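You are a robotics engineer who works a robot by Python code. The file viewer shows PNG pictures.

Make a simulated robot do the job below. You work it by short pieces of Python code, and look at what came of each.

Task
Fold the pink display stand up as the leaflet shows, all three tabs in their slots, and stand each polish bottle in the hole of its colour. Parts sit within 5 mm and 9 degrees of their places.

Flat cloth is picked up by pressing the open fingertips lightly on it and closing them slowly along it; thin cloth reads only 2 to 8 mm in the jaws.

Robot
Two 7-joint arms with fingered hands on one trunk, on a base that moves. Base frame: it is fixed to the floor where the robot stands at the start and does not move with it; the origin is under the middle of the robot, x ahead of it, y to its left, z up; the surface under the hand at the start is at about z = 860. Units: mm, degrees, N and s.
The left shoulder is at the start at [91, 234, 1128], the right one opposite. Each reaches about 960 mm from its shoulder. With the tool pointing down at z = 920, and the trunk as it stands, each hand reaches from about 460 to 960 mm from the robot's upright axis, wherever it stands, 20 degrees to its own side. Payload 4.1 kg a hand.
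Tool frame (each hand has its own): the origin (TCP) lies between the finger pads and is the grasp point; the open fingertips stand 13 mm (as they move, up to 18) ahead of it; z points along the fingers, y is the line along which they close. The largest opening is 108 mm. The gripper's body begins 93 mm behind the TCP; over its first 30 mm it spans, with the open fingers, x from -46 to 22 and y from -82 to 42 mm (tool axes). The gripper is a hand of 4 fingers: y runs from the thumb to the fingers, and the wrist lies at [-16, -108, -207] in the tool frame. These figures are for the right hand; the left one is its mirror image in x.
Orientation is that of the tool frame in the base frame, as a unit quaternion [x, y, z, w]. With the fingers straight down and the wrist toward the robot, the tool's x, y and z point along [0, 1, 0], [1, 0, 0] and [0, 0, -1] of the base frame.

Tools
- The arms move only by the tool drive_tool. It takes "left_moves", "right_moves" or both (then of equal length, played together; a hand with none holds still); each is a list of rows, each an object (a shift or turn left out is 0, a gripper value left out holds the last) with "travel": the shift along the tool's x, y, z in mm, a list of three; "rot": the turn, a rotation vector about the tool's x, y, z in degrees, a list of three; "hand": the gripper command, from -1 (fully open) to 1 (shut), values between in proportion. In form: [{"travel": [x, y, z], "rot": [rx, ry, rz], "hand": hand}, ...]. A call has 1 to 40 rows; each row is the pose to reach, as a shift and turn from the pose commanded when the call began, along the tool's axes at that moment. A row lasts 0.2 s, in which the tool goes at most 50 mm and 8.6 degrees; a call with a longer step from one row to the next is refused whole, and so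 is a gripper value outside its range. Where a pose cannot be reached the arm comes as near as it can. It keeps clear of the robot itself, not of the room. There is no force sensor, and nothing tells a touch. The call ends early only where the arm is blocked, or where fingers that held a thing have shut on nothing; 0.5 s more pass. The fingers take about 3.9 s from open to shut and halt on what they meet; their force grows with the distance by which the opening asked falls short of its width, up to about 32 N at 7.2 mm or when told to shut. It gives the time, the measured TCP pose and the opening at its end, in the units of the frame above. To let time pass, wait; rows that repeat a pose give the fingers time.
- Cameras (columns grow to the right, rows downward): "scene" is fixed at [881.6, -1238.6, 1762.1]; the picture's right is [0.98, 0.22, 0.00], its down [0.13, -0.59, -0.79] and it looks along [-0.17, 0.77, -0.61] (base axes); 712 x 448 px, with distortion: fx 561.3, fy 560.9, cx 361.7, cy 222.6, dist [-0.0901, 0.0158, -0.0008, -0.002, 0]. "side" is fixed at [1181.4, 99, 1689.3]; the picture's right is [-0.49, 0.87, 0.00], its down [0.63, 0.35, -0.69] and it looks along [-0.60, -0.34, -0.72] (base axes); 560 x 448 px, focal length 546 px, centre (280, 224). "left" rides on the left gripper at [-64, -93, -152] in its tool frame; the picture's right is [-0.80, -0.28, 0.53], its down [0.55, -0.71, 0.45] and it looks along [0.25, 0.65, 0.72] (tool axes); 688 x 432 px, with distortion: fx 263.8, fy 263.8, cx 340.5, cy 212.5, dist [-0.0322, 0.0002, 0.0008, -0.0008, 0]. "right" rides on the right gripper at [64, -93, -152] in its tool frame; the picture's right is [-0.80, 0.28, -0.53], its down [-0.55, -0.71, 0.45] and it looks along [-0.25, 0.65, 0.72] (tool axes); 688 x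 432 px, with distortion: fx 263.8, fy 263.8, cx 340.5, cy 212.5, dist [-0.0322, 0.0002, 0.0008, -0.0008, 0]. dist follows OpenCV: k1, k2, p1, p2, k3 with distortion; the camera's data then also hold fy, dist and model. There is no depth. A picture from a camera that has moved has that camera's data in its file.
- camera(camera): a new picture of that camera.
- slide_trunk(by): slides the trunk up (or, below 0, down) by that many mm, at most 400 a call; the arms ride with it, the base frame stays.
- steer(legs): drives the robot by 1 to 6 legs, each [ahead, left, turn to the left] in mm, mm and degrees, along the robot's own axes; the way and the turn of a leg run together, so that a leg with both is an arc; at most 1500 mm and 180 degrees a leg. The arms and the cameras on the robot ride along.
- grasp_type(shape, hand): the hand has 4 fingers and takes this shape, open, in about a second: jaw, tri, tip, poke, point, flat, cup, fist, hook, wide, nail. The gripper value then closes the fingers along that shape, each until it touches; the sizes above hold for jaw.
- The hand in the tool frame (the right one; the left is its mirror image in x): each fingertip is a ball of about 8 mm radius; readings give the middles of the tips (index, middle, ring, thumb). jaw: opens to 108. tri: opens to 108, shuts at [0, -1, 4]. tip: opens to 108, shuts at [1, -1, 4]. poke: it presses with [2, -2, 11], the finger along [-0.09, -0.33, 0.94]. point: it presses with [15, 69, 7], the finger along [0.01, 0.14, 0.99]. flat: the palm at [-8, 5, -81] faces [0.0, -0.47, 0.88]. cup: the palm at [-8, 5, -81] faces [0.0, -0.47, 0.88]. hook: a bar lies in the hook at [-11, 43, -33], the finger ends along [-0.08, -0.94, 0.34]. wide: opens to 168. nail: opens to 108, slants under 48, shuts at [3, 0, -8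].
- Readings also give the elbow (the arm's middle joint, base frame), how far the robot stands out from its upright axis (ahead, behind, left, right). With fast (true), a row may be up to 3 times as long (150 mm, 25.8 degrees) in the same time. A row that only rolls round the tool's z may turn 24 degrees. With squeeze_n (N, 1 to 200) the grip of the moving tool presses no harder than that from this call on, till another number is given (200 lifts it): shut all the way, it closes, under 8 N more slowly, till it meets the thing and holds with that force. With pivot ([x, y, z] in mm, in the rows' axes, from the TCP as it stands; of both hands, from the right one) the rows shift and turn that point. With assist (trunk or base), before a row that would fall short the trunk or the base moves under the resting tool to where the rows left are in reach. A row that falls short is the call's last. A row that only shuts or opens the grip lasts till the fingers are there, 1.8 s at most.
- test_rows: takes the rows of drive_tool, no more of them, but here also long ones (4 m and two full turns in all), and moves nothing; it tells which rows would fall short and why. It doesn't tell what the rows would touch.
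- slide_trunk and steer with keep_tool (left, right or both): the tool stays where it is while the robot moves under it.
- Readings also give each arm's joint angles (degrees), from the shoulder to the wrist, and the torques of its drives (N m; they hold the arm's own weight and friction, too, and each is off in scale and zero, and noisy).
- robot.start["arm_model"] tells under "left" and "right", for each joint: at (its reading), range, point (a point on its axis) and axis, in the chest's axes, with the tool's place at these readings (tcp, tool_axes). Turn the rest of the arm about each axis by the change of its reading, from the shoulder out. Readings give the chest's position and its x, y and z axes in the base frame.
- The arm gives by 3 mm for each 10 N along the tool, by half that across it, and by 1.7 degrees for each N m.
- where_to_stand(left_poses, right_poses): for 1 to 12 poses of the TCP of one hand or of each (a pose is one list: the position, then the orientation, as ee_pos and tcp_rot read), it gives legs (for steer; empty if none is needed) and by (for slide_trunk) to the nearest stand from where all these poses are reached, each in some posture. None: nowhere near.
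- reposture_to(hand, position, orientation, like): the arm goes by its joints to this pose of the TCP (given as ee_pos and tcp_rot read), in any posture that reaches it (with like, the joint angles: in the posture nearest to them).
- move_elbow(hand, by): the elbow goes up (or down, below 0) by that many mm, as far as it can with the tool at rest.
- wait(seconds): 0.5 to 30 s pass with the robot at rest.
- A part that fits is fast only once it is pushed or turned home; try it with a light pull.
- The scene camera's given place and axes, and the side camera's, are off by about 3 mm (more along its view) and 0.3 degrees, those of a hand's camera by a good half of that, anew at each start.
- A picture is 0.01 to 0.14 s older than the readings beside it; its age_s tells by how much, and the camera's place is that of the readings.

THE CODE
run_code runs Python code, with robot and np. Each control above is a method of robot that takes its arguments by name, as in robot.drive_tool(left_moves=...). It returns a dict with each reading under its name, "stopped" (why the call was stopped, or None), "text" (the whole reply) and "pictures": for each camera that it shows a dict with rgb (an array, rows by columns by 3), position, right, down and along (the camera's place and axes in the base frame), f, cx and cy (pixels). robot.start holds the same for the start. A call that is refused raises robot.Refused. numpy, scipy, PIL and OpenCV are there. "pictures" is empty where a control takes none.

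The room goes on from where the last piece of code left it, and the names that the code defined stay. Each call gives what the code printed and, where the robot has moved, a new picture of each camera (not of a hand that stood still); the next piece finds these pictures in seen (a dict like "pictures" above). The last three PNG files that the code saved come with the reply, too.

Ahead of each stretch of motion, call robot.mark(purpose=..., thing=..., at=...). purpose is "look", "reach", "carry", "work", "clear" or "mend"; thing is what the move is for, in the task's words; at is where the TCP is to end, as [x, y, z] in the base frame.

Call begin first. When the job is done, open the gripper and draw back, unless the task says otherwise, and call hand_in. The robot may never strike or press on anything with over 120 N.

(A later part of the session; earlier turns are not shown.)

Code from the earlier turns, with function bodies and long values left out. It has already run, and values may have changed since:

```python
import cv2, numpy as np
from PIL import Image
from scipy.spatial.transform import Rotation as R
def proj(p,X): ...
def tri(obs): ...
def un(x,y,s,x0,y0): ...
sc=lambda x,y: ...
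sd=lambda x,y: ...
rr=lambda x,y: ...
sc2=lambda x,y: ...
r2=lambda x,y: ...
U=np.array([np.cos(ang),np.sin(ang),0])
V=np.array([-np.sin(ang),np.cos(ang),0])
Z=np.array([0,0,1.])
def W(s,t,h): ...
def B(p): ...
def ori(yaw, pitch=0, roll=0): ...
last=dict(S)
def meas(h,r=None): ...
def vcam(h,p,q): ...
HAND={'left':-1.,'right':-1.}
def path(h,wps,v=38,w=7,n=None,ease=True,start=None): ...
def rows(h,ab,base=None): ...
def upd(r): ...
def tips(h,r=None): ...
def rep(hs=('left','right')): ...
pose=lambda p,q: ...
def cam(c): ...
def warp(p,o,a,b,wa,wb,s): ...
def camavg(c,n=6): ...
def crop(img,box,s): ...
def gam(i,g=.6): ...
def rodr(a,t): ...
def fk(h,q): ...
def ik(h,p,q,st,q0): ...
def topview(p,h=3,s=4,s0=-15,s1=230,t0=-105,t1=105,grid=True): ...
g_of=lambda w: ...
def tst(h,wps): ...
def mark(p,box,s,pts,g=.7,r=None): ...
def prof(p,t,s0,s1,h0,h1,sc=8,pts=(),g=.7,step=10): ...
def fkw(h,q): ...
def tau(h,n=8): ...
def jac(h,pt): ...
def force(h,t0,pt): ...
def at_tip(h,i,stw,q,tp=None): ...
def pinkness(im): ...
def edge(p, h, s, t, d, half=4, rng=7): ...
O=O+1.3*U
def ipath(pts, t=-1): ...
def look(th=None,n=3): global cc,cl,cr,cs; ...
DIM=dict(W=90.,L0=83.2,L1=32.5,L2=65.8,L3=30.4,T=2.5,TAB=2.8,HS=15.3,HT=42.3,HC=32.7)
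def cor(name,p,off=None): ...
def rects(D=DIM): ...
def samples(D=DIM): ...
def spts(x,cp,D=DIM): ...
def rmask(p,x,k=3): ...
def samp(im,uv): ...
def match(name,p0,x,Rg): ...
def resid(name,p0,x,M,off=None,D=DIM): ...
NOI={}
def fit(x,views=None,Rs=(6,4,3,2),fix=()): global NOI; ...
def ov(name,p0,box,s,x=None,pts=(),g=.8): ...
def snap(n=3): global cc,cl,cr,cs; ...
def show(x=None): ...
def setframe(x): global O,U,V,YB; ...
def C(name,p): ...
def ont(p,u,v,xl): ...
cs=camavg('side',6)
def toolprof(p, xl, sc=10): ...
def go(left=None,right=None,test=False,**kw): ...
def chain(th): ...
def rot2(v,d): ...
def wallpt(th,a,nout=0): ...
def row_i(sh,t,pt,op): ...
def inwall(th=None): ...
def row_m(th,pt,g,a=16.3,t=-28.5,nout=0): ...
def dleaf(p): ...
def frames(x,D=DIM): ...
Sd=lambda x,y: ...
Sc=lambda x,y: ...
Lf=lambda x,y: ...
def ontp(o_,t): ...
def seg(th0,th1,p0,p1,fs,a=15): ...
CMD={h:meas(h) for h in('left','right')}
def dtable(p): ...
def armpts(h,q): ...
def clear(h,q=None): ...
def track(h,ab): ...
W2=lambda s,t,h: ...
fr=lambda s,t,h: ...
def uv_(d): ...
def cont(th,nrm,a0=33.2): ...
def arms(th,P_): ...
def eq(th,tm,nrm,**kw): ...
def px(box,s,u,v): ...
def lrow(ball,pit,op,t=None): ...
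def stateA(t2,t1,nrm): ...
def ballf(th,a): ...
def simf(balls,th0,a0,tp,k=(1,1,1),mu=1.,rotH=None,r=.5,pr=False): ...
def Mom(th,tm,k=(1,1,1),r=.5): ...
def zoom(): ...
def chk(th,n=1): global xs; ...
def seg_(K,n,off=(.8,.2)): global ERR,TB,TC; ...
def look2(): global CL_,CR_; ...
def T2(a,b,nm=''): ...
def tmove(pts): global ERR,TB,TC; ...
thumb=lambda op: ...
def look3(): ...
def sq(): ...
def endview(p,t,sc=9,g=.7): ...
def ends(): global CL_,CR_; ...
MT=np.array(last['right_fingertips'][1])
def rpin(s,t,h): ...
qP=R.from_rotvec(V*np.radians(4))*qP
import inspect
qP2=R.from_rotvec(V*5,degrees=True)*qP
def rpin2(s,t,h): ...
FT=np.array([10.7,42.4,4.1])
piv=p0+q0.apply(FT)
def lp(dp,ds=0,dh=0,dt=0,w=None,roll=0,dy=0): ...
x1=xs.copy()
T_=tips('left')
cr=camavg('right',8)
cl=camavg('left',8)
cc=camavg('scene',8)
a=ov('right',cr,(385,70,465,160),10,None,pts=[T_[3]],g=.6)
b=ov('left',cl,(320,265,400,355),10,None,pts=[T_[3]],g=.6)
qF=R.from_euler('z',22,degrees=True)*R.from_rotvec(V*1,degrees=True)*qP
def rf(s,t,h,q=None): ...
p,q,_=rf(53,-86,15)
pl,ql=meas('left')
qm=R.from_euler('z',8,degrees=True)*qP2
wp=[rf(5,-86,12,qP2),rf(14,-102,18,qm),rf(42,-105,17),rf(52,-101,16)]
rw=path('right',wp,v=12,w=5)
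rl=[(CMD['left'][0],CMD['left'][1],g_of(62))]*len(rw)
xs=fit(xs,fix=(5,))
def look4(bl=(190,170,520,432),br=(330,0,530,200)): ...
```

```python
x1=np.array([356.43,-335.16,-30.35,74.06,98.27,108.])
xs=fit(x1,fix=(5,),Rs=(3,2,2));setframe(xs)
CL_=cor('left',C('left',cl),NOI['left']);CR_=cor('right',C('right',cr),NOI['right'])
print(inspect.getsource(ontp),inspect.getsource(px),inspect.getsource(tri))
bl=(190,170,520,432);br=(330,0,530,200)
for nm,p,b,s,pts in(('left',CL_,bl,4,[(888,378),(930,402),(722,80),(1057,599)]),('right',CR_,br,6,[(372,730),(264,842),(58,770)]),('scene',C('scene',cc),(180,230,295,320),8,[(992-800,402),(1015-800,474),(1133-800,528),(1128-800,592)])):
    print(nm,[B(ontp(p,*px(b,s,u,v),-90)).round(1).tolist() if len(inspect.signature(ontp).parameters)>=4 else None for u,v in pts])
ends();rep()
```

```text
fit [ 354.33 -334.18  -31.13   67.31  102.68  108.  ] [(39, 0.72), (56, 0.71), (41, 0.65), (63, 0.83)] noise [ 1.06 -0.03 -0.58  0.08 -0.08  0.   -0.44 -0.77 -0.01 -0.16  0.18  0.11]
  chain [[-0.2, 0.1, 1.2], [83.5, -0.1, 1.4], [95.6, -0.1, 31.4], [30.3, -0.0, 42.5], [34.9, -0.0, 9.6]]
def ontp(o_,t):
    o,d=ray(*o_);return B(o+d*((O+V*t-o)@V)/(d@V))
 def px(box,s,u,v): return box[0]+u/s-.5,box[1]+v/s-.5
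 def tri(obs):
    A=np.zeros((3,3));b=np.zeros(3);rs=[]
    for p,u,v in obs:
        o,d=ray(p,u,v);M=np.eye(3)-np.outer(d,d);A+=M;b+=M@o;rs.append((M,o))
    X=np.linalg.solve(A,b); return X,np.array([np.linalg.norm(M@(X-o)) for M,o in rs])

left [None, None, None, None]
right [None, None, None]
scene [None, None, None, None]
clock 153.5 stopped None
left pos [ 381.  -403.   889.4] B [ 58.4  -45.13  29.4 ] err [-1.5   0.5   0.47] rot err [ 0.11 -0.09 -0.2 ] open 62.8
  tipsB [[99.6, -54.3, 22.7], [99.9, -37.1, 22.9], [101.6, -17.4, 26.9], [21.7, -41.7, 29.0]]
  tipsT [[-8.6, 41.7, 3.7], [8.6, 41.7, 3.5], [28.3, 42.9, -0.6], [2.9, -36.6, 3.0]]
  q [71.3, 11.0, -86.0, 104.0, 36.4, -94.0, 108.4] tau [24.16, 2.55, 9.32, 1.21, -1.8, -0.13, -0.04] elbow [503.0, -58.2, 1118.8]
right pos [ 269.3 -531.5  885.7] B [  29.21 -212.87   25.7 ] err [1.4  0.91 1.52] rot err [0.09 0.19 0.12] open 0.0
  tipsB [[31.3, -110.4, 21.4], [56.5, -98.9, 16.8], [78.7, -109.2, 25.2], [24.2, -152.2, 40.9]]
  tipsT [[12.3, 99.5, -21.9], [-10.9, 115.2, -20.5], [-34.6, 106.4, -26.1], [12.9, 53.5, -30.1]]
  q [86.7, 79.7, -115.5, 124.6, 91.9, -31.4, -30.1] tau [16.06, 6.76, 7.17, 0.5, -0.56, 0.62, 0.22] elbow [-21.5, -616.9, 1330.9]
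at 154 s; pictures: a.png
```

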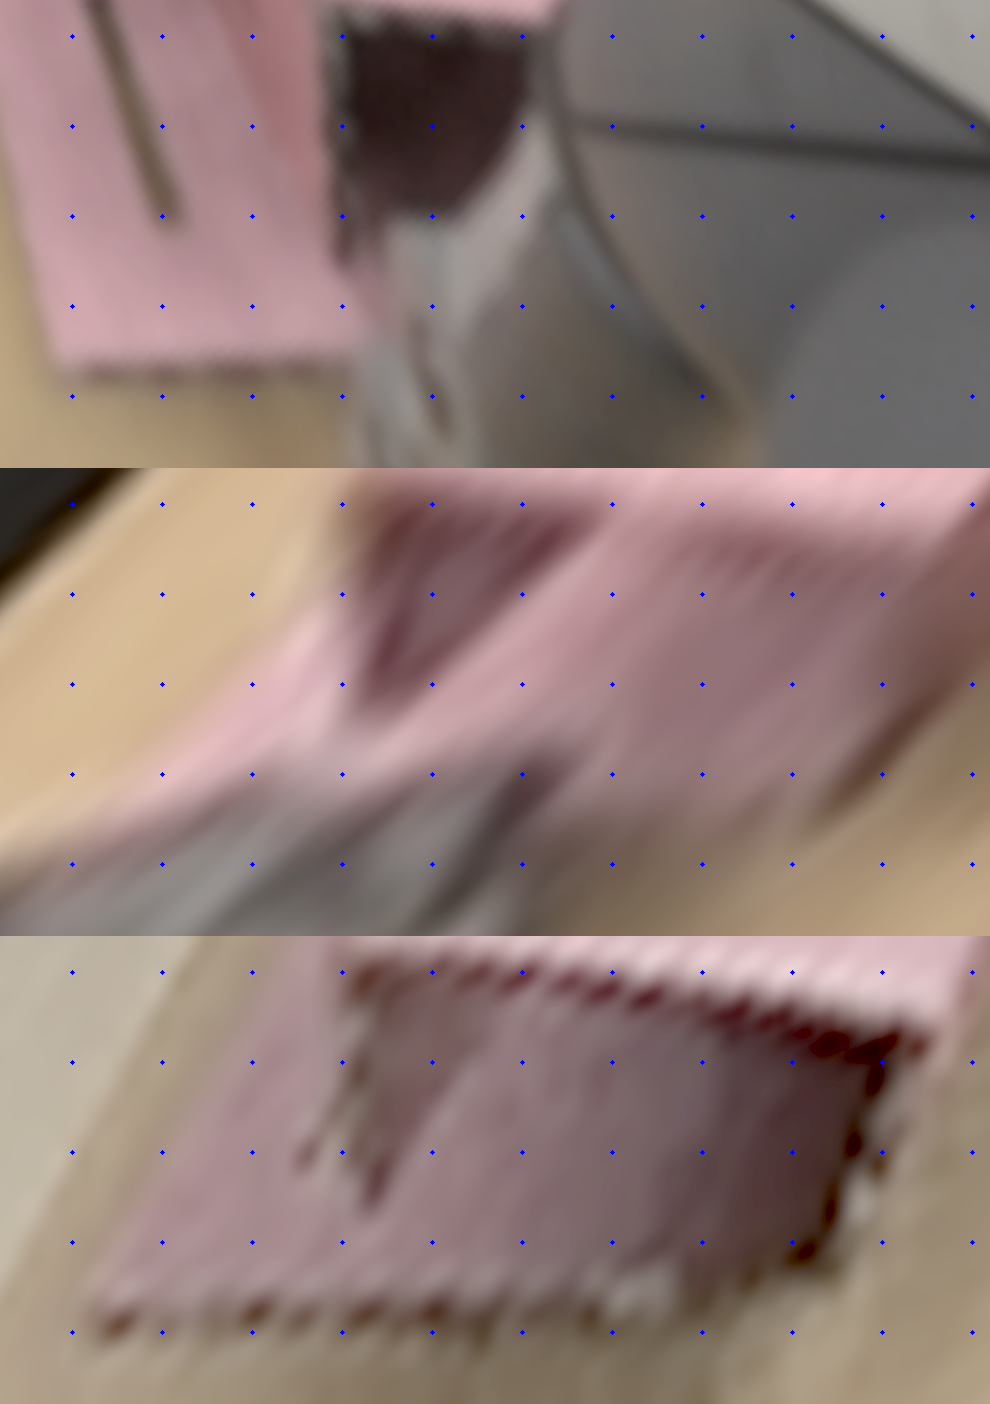

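```python
x1=np.array([356.43,-335.16,-30.35,73.06,98.27,102.])
xs=fit(x1,views=[('scene',cc),('side',cs),('left',cl)],fix=(5,),Rs=(3,2,2));setframe(xs);rep()
TR=tips('right')
slots=[W(s,t,2.5) for s in(15.3,19.8) for t in(-75,-45,-15,15,45,75)]
Image.fromarray(ov('left',cl,(340,170,500,350),8,xs,pts=list(TR[:3])+slots,g=.7)).save('a.png')
Image.fromarray(ov('right',cr,(330,0,530,200),6,xs,pts=list(TR[:3])+slots+[tips('left')[3]],g=.7)).save('b.png')
```

```text
fit [ 354.52 -333.95  -30.94   71.98   99.12  102.  ] [(39, 0.56), (54, 0.81), (62, 0.87)] noise [ 0.79  0.11 -0.24  0.1  -0.07  0.02  0.    0.    0.    0.    0.    0.  ]
  chain [[0.0, 0.3, 1.2], [83.7, 0.6, 1.5], [93.4, 0.6, 32.3], [27.8, 0.4, 42.2], [29.6, 0.4, 9.0]]
clock 153.5 stopped None
left pos [ 381.  -403.   889.4] B [ 58.22 -45.6   29.4 ] err [-1.5   0.5   0.47] rot err [ 0.11 -0.09 -0.2 ] open 62.8
  tipsB [[99.4, -54.9, 22.7], [99.7, -37.7, 22.9], [101.5, -18.1, 26.9], [21.6, -42.1, 29.0]]
  tipsT [[-8.6, 41.7, 3.7], [8.6, 41.7, 3.5], [28.3, 42.9, -0.6], [2.9, -36.6, 3.0]]
  q [71.3, 11.0, -86.0, 104.0, 36.4, -94.0, 108.4] tau [24.16, 2.55, 9.32, 1.21, -1.8, -0.13, -0.04] elbow [503.0, -58.2, 1118.8]
right pos [ 269.3 -531.5  885.7] B [  28.49 -213.25   25.7 ] err [1.41 0.9  1.52] rot err [0.09 0.19 0.12] open 0.0
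  tipsB [[30.9, -110.7, 21.4], [56.2, -99.4, 16.8], [78.4, -109.7, 25.2], [23.7, -152.6, 40.9]]
  tipsT [[12.3, 99.5, -21.9], [-10.9, 115.2, -20.5], [-34.6, 106.4, -26.1], [12.9, 53.5, -30.1]]
  q [86.7, 79.7, -115.5, 124.6, 91.9, -31.4, -30.1] tau [16.06, 6.76, 7.17, 0.5, -0.56, 0.62, 0.22] elbow [-21.5, -616.9, 1330.9]
at 154 s; pictures: a.png, b.png
```

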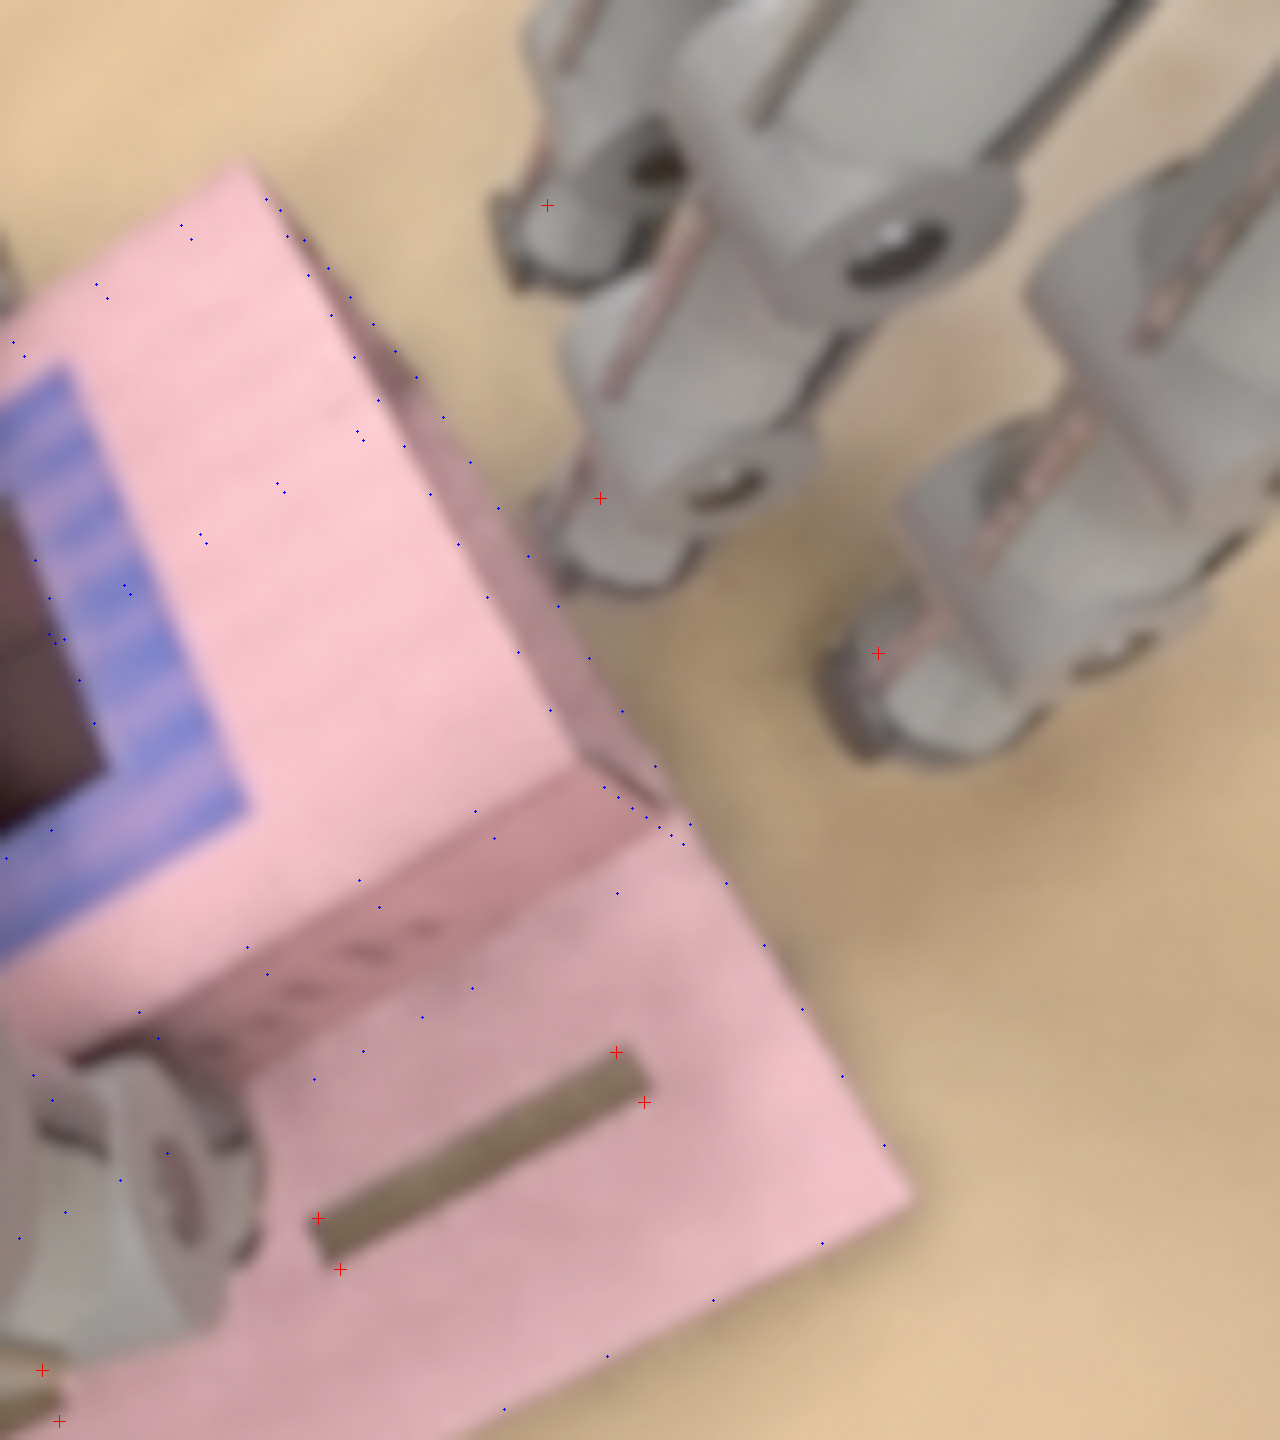

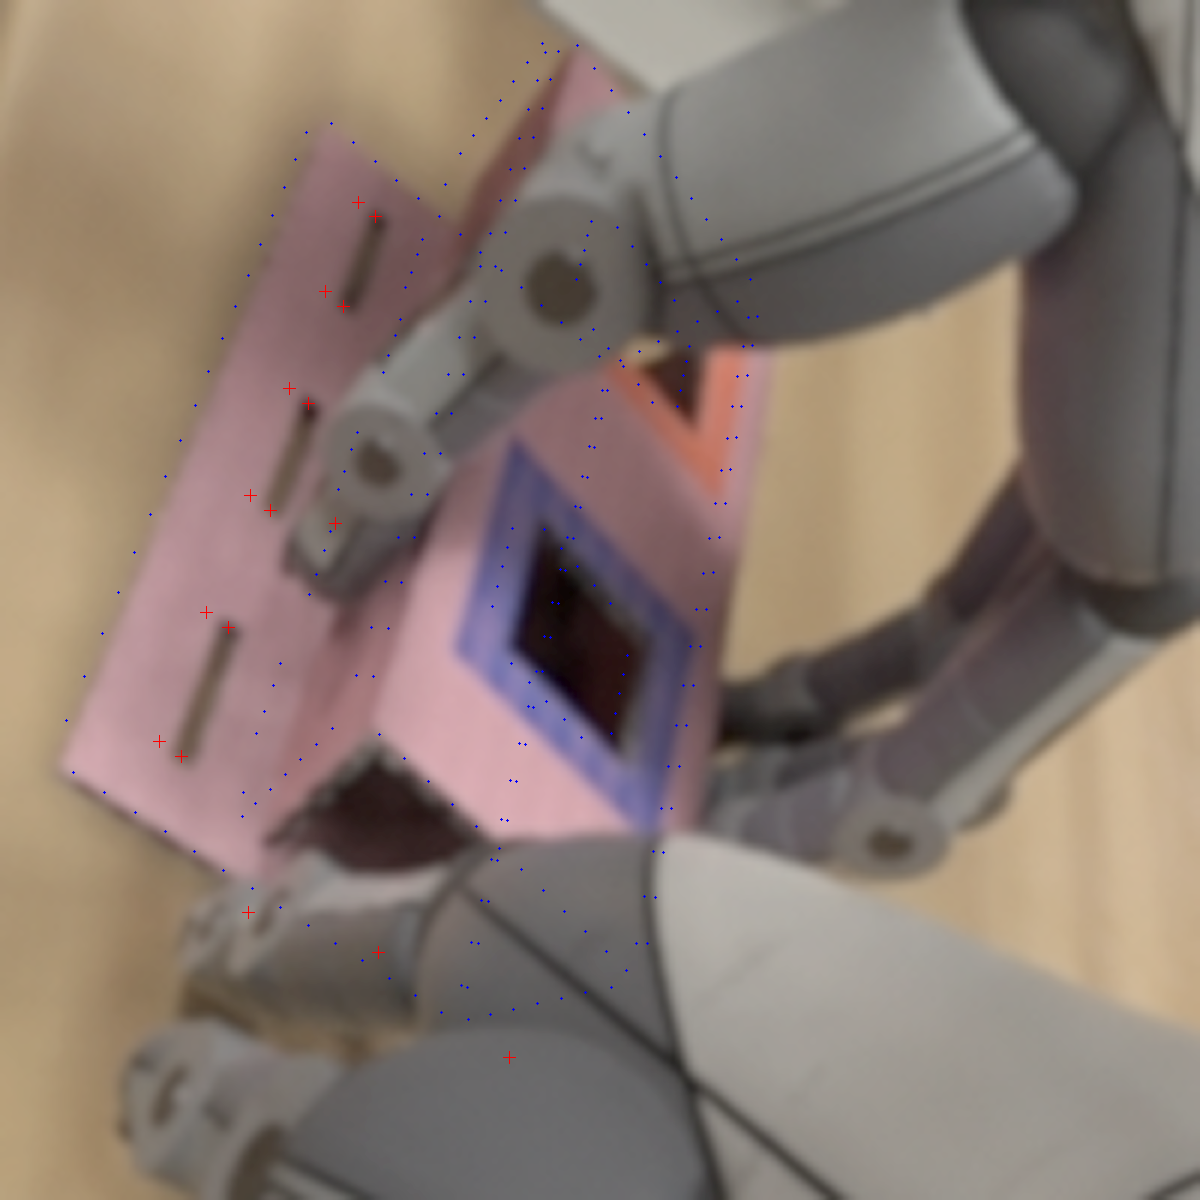

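```python
setframe([356.43,-335.16,-30.35]);xs=np.array([356.43,-335.16,-30.35,73.,101,85])
def lp(dp,ds=0,dh=0,dt=0,w=None,roll=0,dy=0):
    q=ori(-32.15+dy,2+dp,roll);return (piv+ds*U+dh*Z+dt*V-q.apply(FT),q,None if w is None else g_of(w))
rw=path('right',[rf(47,-89,13.5),rf(41,-85,13),rf(28,-85,12.5)],n=10)
rl=path('left',[lp(-4,0,-2.5)],n=4);rl+= [rl[-1]]*6
robot.mark(purpose='mend',thing='front wall of the display stand: ease its foot out over the slots',at=rw[-1][0].tolist())
r=go(left=rl,right=rw,squeeze_n=8)
snap();xs=fit(xs,fix=(5,),Rs=(4,3,2));look4();ends()
```

```text
clock 156.3 stopped None
left pos [ 380.2 -402.9  885.9] B [ 54.74 -46.45  25.9 ] err [-2.01  0.2  -0.06] rot err [ 0.01 -0.33 -0.04] open 63.7
  tipsB [[94.3, -56.4, 20.2], [96.1, -37.8, 20.0], [98.9, -19.7, 24.7], [17.0, -41.3, 24.2]]
  tipsT [[-8.7, 40.0, 4.3], [9.9, 41.3, 4.4], [28.1, 43.3, -0.5], [4.0, -37.8, 3.0]]
  q [71.0, 10.9, -87.3, 104.5, 33.8, -94.2, 109.5] tau [22.36, 2.39, 10.05, 0.65, -2.14, -0.16, 0.13] elbow [501.3, -56.5, 1114.5]
right pos [ 256.  -505.1  879.8] B [  -0.8 -197.4   19.8] err [ 0.59  0.95 -0.88] rot err [0.33 0.53 0.58] open 0.0
  tipsB [[4.6, -93.8, 15.4], [30.6, -85.3, 11.3], [51.1, -94.9, 18.7], [-4.3, -136.6, 34.8]]
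  tipsT [[11.5, 100.7, -22.4], [-12.6, 114.1, -21.1], [-34.6, 106.4, -26.1], [12.9, 53.5, -30.1]]
  q [85.1, 80.6, -116.1, 129.6, 81.9, -30.7, -20.6] tau [14.66, 6.66, 6.41, 2.31, -0.34, 0.75, 0.06] elbow [-33.4, -616.7, 1330.5]
fit [ 358.87 -332.57  -34.8    70.79  102.67   85.  ] [(54, 0.53), (57, 0.55), (38, 0.69), (51, 0.76)] noise [-0.34 -0.02  0.3  -0.03  0.06 -0.03 -0.12 -0.44 -0.4  -0.19 -0.    0.05]
  chain [[0.8, 3.5, 1.2], [84.2, -3.0, 1.5], [94.5, -3.8, 32.1], [28.8, 1.3, 39.3], [22.2, 1.8, 6.8]]
at 157 s; pictures: scene, right, left, side, b.png, c.png, a.png
```

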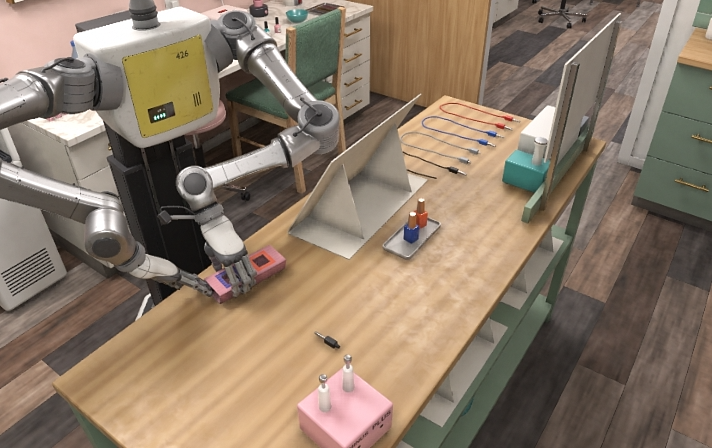

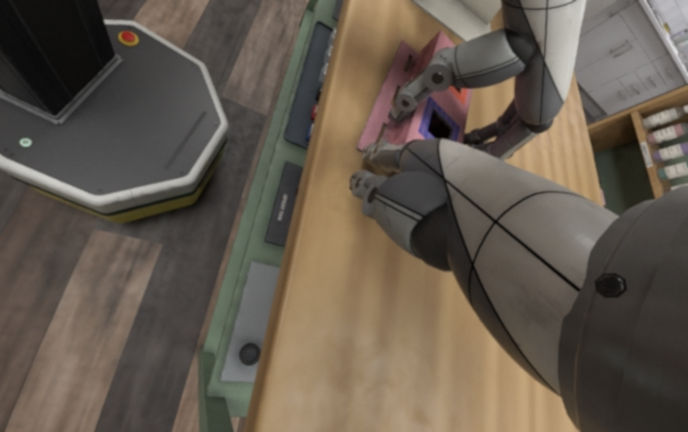

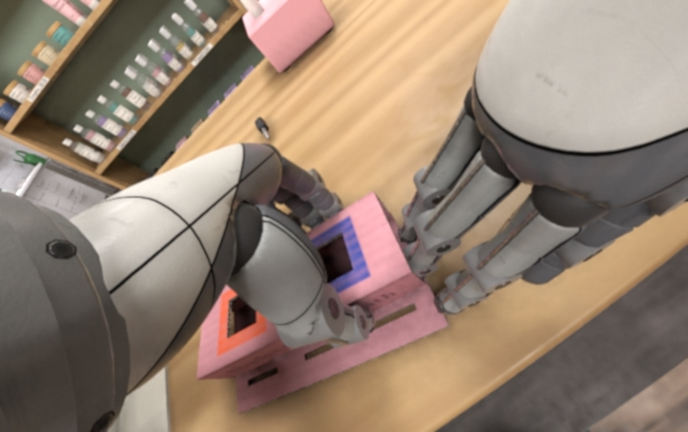

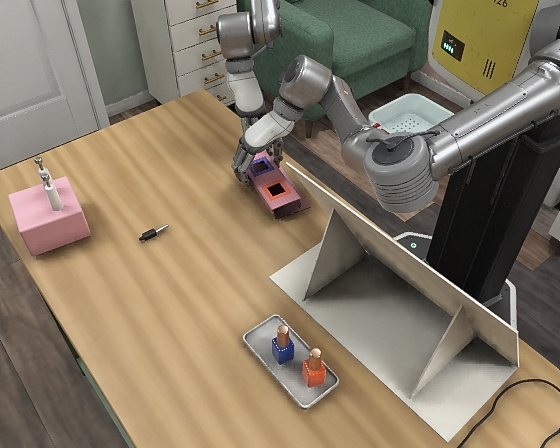

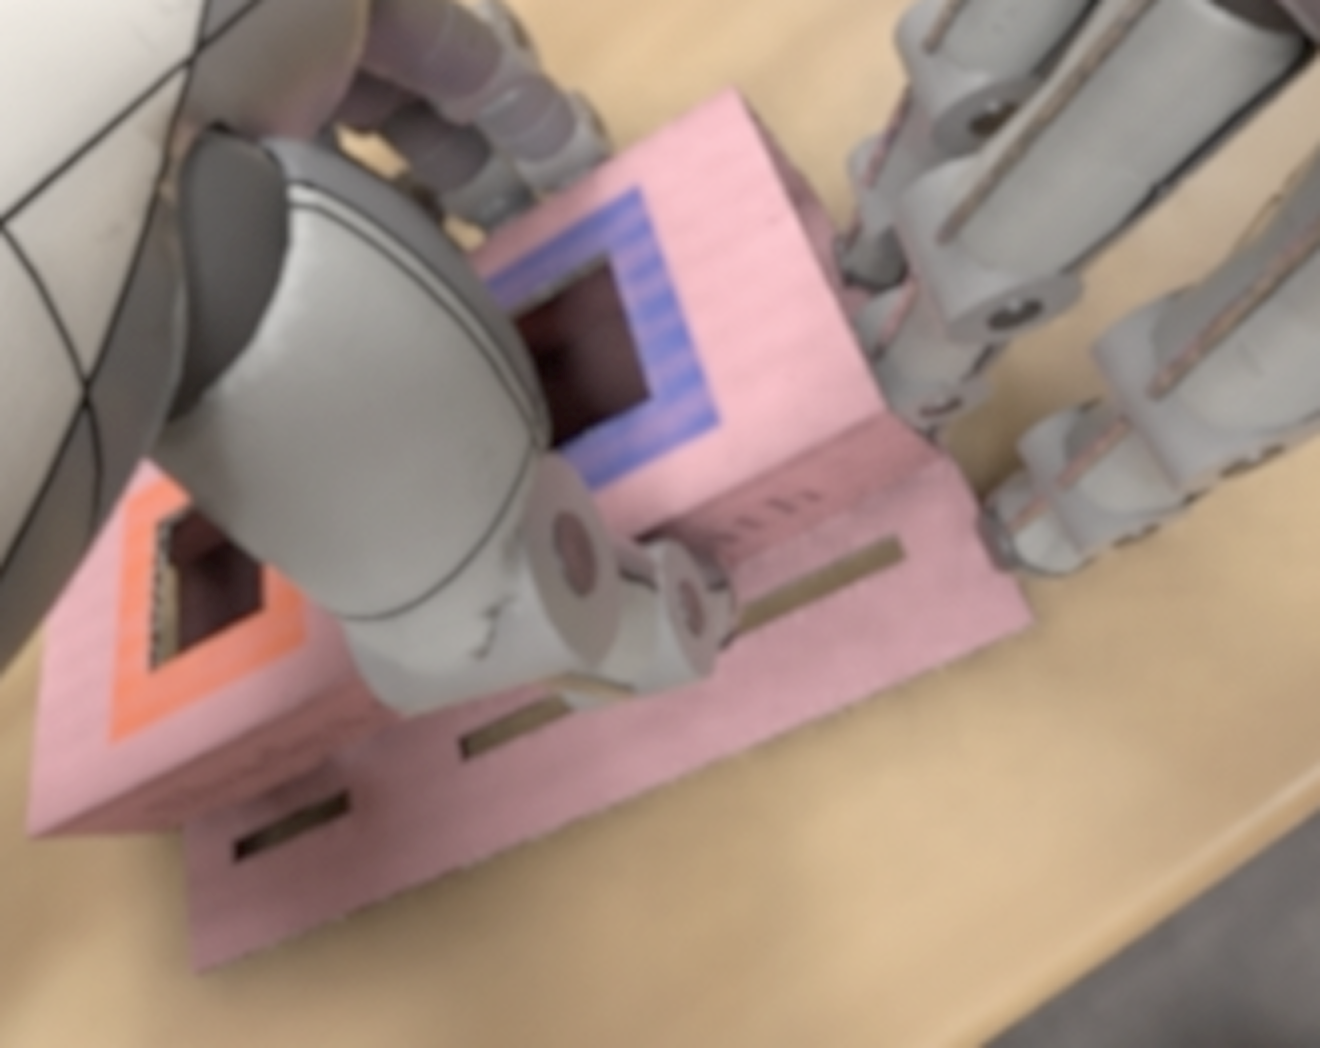

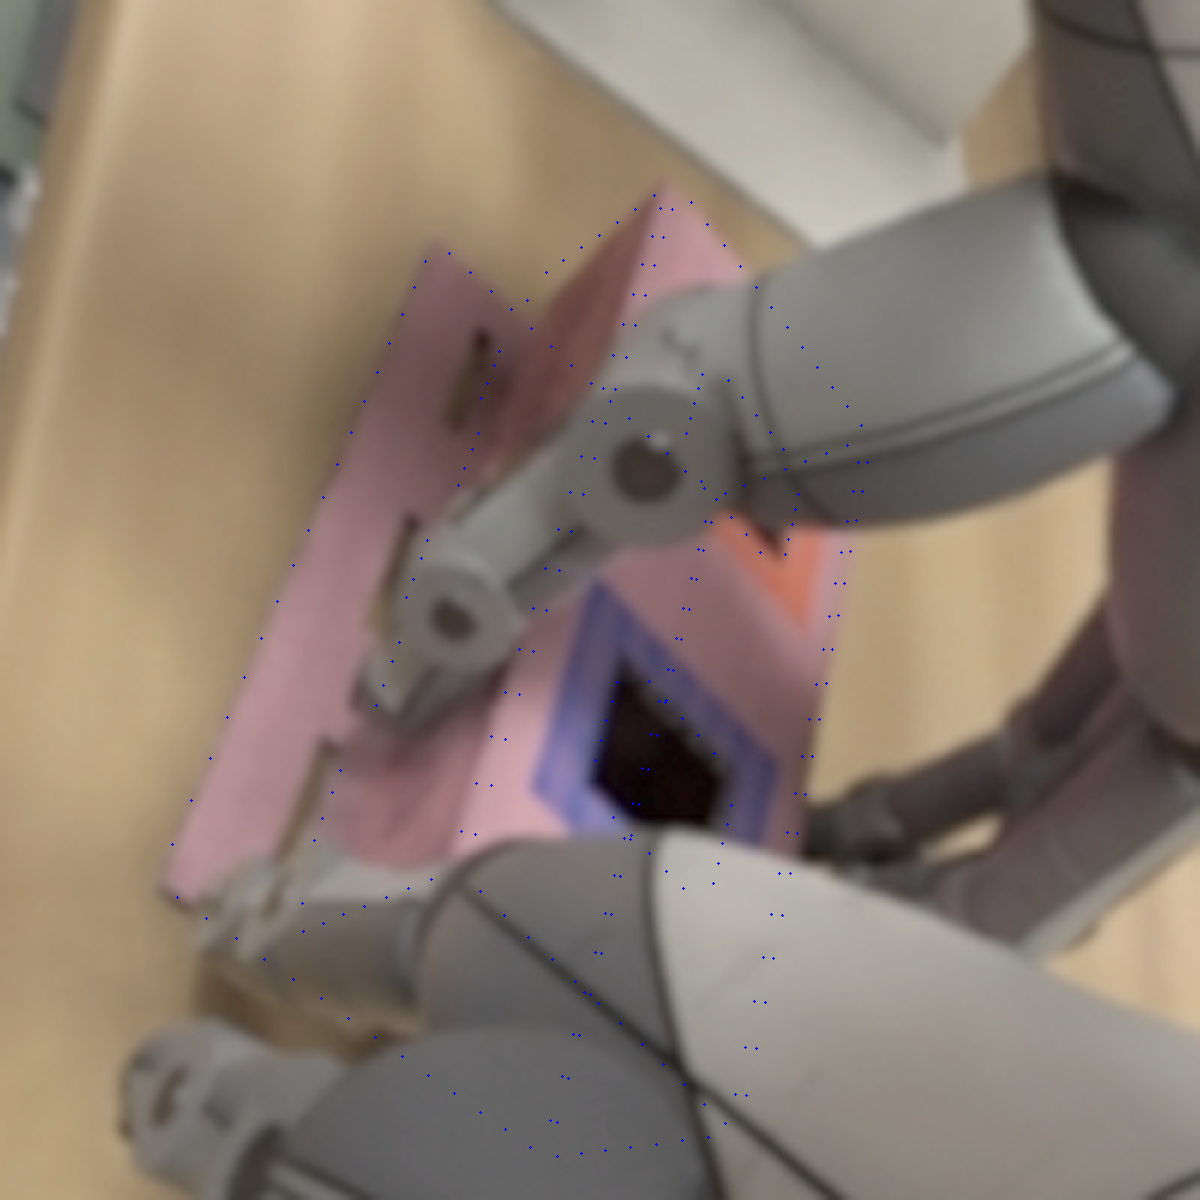

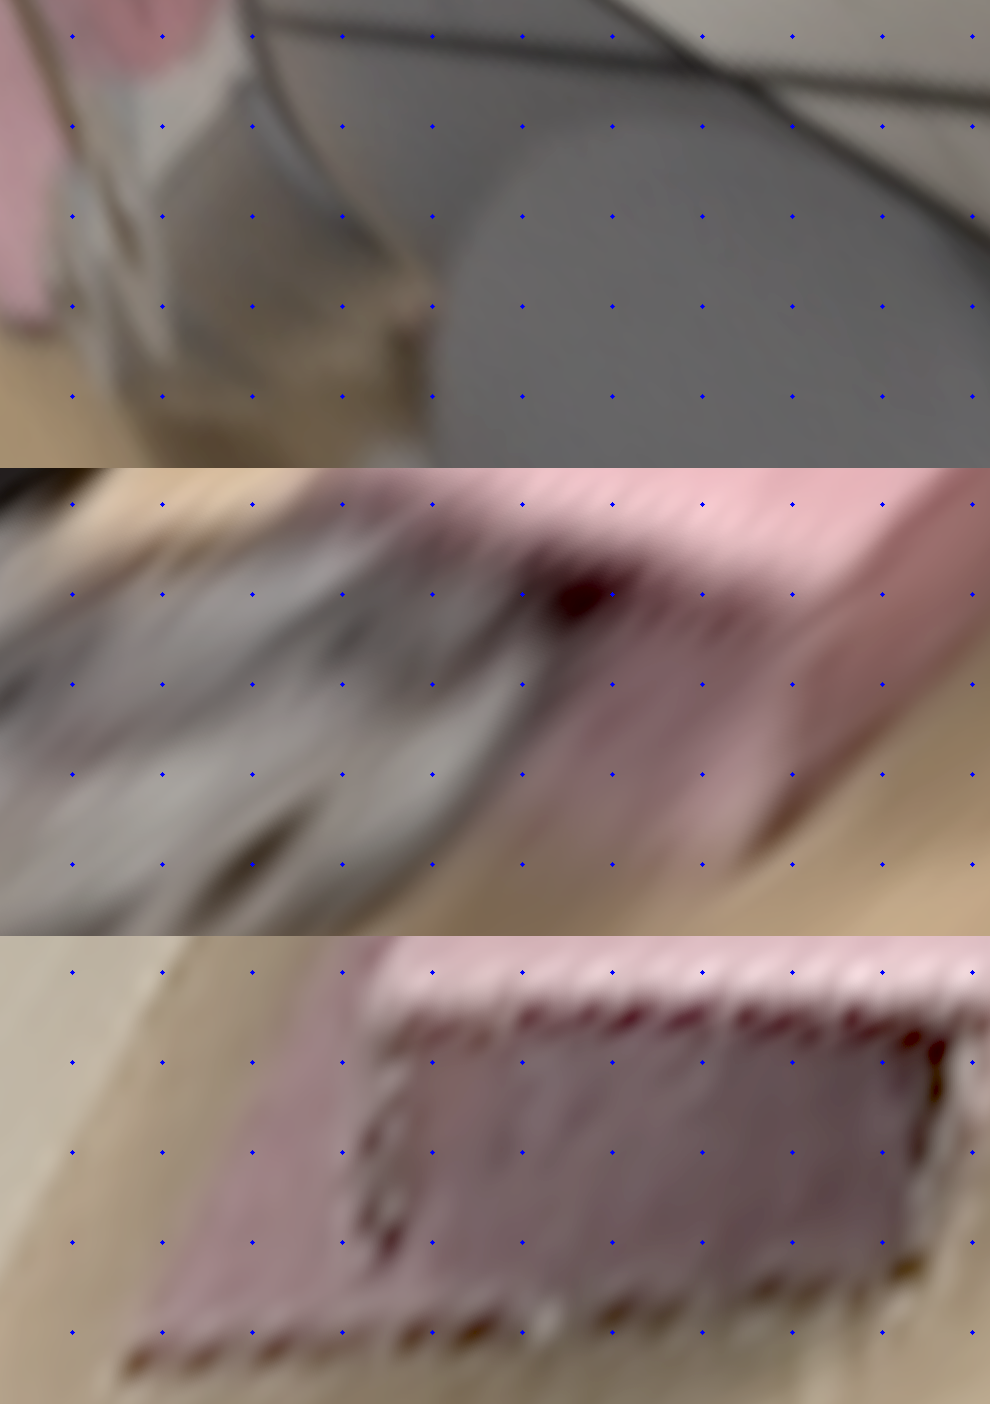

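```python
xs[5]=93;xs=fit(xs,fix=(5,),Rs=(3,2,2));setframe(xs);rep();ends()
def wallov(angs,box=(345,240,460,345),s=6):
    ims=[]
    for a in angs:
        x1=xs.copy();x1[5]=a;F_=frames(x1);o,d,v,n=F_[3]
        pts=[o+d*DIM['L3']+v*t-n*1.25 for t in(-90,-84,-78)]+[o+d*(DIM['L3']+3)+v*t-n*1.25 for t in(-72,-60,-50)]+[o+v*t-n*1.25 for t in(-90,-70)]+[W(s_,t,2.5) for s_ in(15.3,19.8) for t in(-75,-45)]
        ims.append(ov('left',cl,box,s,None,pts=pts,g=1.3))
    Image.fromarray(np.hstack(ims)).save('b.png')
wallov((89,93,97))
Image.fromarray(ov('left',cl,(190,330,320,420),9,xs,g=.7)).save('c.png')
```

```text
fit [ 358.85 -332.56  -34.78   70.87  102.61   93.  ] [(54, 0.53), (56, 0.55), (37, 0.66), (52, 0.75)] noise [-0.34  0.    0.3  -0.02  0.06 -0.03 -0.13 -0.44 -0.39 -0.19  0.    0.05]
  chain [[0.8, 3.5, 1.2], [84.2, -3.0, 1.5], [94.4, -3.8, 32.1], [28.7, 1.3, 39.3], [26.7, 1.5, 6.2]]
clock 156.3 stopped None
left pos [ 380.2 -402.9  885.9] B [ 57.65 -45.6   25.9 ] err [-2.02  0.04 -0.06] rot err [ 0.01 -0.33 -0.04] open 63.7
  tipsB [[97.8, -52.5, 20.2], [98.3, -33.8, 20.0], [99.6, -15.5, 24.7], [19.6, -43.4, 24.2]]
  tipsT [[-8.7, 40.0, 4.3], [9.9, 41.3, 4.4], [28.1, 43.3, -0.5], [4.0, -37.8, 3.0]]
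  q [71.0, 10.9, -87.3, 104.5, 33.8, -94.2, 109.5] tau [22.36, 2.39, 10.05, 0.65, -2.14, -0.16, 0.13] elbow [501.3, -56.5, 1114.5]
right pos [ 256.  -505.1  879.8] B [  13.93 -200.39   19.8 ] err [ 0.51  0.99 -0.88] rot err [0.33 0.53 0.58] open 0.0
  tipsB [[11.4, -96.7, 15.4], [36.6, -86.2, 11.3], [57.8, -94.2, 18.7], [5.7, -140.0, 34.8]]
  tipsT [[11.5, 100.7, -22.4], [-12.6, 114.1, -21.1], [-34.6, 106.4, -26.1], [12.9, 53.5, -30.1]]
  q [85.1, 80.6, -116.1, 129.6, 81.9, -30.7, -20.6] tau [14.66, 6.66, 6.41, 2.31, -0.34, 0.75, 0.06] elbow [-33.4, -616.7, 1330.5]
at 157 s; pictures: a.png, c.png
```

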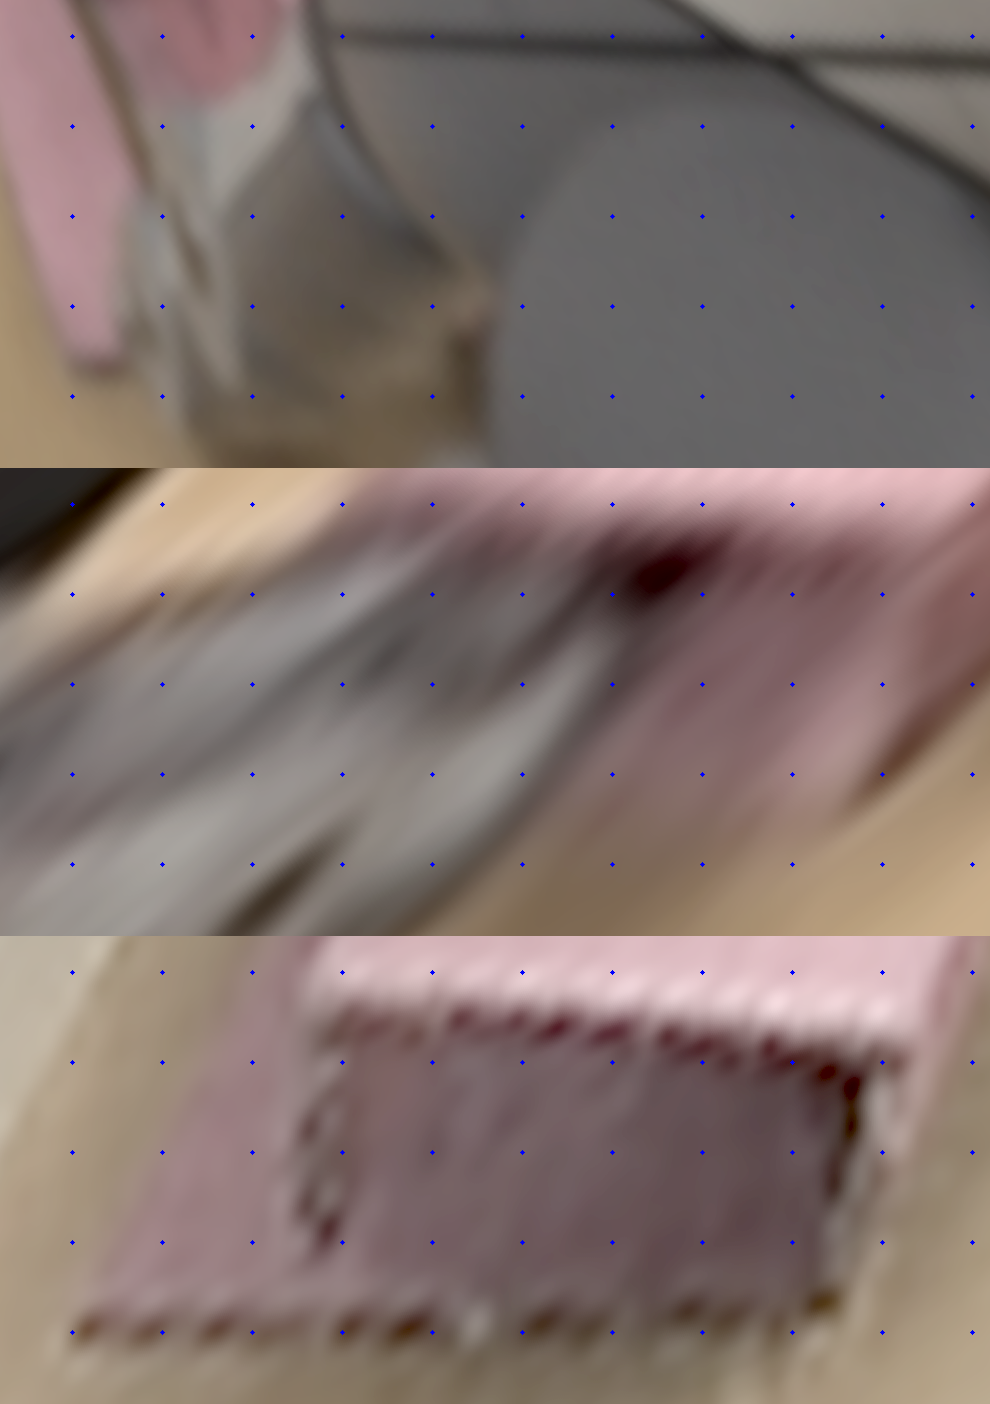

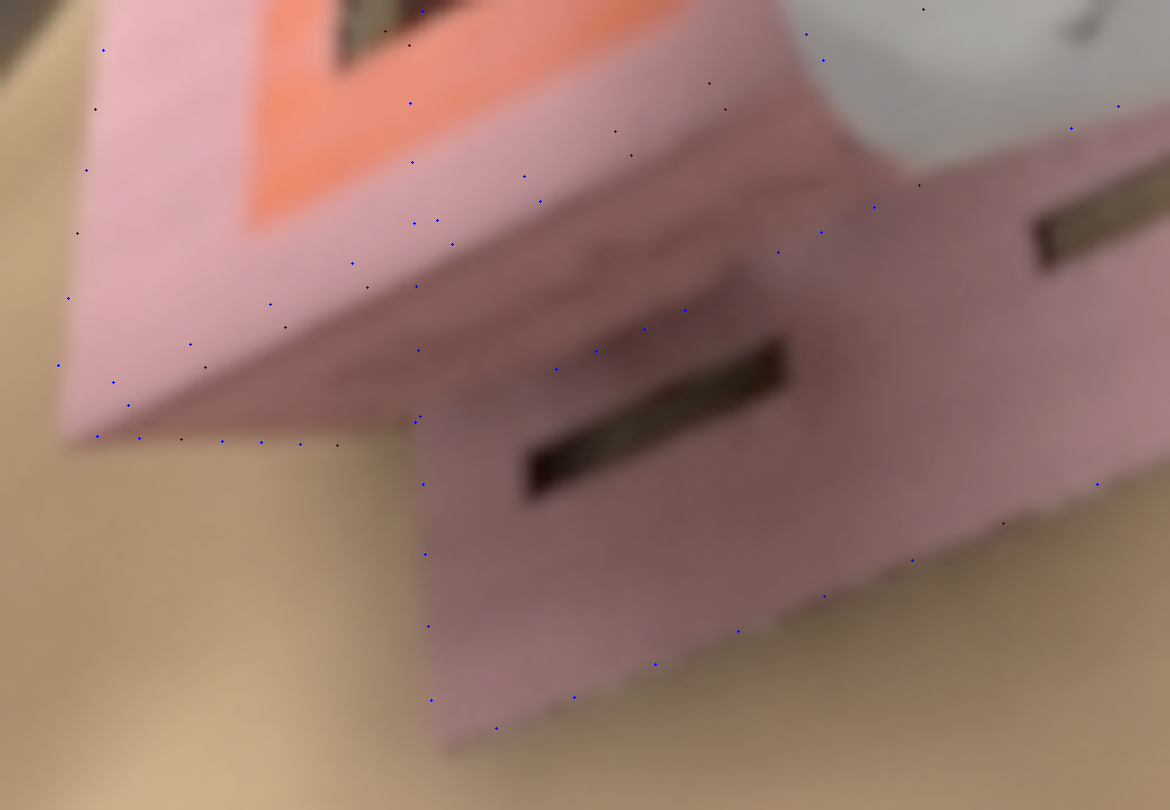

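```python
c0=B(CMD['right'][0]+CMD['right'][1].apply(MT));print(c0)
rw=path('right',[rf(c0[0]-2.5,c0[1],12),rf(c0[0]-2.7,c0[1]-1,1)],n=5)
la=path('left',[lp(-4,0,-2.5,w=64)],n=5)
HAND['left']=g_of(64)
lb=path('left',[lp(-4,-9,-2,w=65)],n=6,start=la[-1][:2])
robot.mark(purpose='mend',thing='display stand: pin the base and bring the back wall upright',at=lb[-1][0].tolist())
r=go(left=la+lb,right=rw+[rw[-1]]*6)
snap();x1=xs.copy();x1[3:]=[85,88,93];xs=fit(x1,fix=(5,));setframe(xs);rep();look4();ends()
```

```text
[ 33.97 -86.1   12.5 ]
clock 159.3 stopped None
left pos [ 374.2 -399.5  884.9] B [ 50.79 -46.23  24.9 ] err [ 0.11 -0.59 -1.56] rot err [-0.14 -0.29 -0.45] open 65.0
  tipsB [[92.2, -54.0, 19.8], [92.9, -34.0, 19.1], [94.3, -16.1, 23.0], [12.7, -44.3, 23.1]]
  tipsT [[-10.0, 41.1, 3.8], [10.0, 42.9, 4.4], [27.7, 45.1, 0.3], [4.0, -37.8, 3.0]]
  q [70.6, 10.7, -87.4, 105.5, 33.4, -95.4, 110.4] tau [22.11, -0.45, 11.07, 3.19, -1.2, 0.32, -0.17] elbow [501.4, -53.4, 1114.4]
right pos [ 254.3 -503.1  871.9] B [  11.4  -199.71   11.9 ] err [0.68 2.67 2.72] rot err [-1.61 -0.48 -0.21] open 0.0
  tipsB [[5.2, -95.7, 10.2], [30.1, -82.4, 7.3], [53.2, -92.7, 15.0], [1.8, -140.1, 28.7]]
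  tipsT [[13.3, 101.0, -22.0], [-10.6, 116.4, -21.6], [-34.6, 106.4, -26.1], [12.9, 53.5, -30.1]]
  q [83.3, 80.8, -116.1, 129.4, 81.1, -28.1, -22.3] tau [13.15, 6.52, 4.82, -0.21, -0.5, -0.28, 0.25] elbow [-37.7, -617.4, 1317.9]
fit [ 359.49 -330.46  -36.49   86.32   88.76   93.  ] [(60, 0.58), (68, 0.84), (32, 0.67), (48, 0.85)] noise [ 0.46 -0.39  0.35 -0.09 -0.07  0.05 -0.11 -0.09 -0.09 -0.02  0.03  0.06]
  chain [[-0.7, 2.1, 1.2], [83.0, -0.4, 1.5], [84.8, -0.5, 33.8], [18.7, 1.5, 39.2], [17.6, 1.5, 6.0]]
clock 159.3 stopped None
left pos [ 374.2 -399.5  884.9] B [ 52.88 -46.77  24.9 ] err [ 0.13 -0.59 -1.56] rot err [-0.14 -0.29 -0.45] open 65.0
  tipsB [[94.5, -53.3, 19.8], [94.6, -33.3, 19.1], [95.5, -15.4, 23.0], [14.8, -46.0, 23.1]]
  tipsT [[-10.0, 41.1, 3.8], [10.0, 42.9, 4.4], [27.7, 45.1, 0.3], [4.0, -37.8, 3.0]]
  q [70.6, 10.7, -87.4, 105.5, 33.4, -95.4, 110.4] tau [22.11, -0.45, 11.07, 3.19, -1.2, 0.32, -0.17] elbow [501.4, -53.4, 1114.4]
right pos [ 254.3 -503.1  871.9] B [  18.08 -201.36   11.9 ] err [0.6  2.69 2.72] rot err [-1.61 -0.48 -0.21] open 0.0
  tipsB [[8.7, -97.6, 10.2], [33.3, -83.6, 7.3], [56.7, -93.2, 15.0], [6.7, -142.0, 28.7]]
  tipsT [[13.3, 101.0, -22.0], [-10.6, 116.4, -21.6], [-34.6, 106.4, -26.1], [12.9, 53.5, -30.1]]
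  q [83.3, 80.8, -116.1, 129.4, 81.1, -28.1, -22.3] tau [13.15, 6.52, 4.82, -0.21, -0.5, -0.28, 0.25] elbow [-37.7, -617.4, 1317.9]
at 160 s; pictures: scene, right, left, side, b.png, c.png, a.png
```

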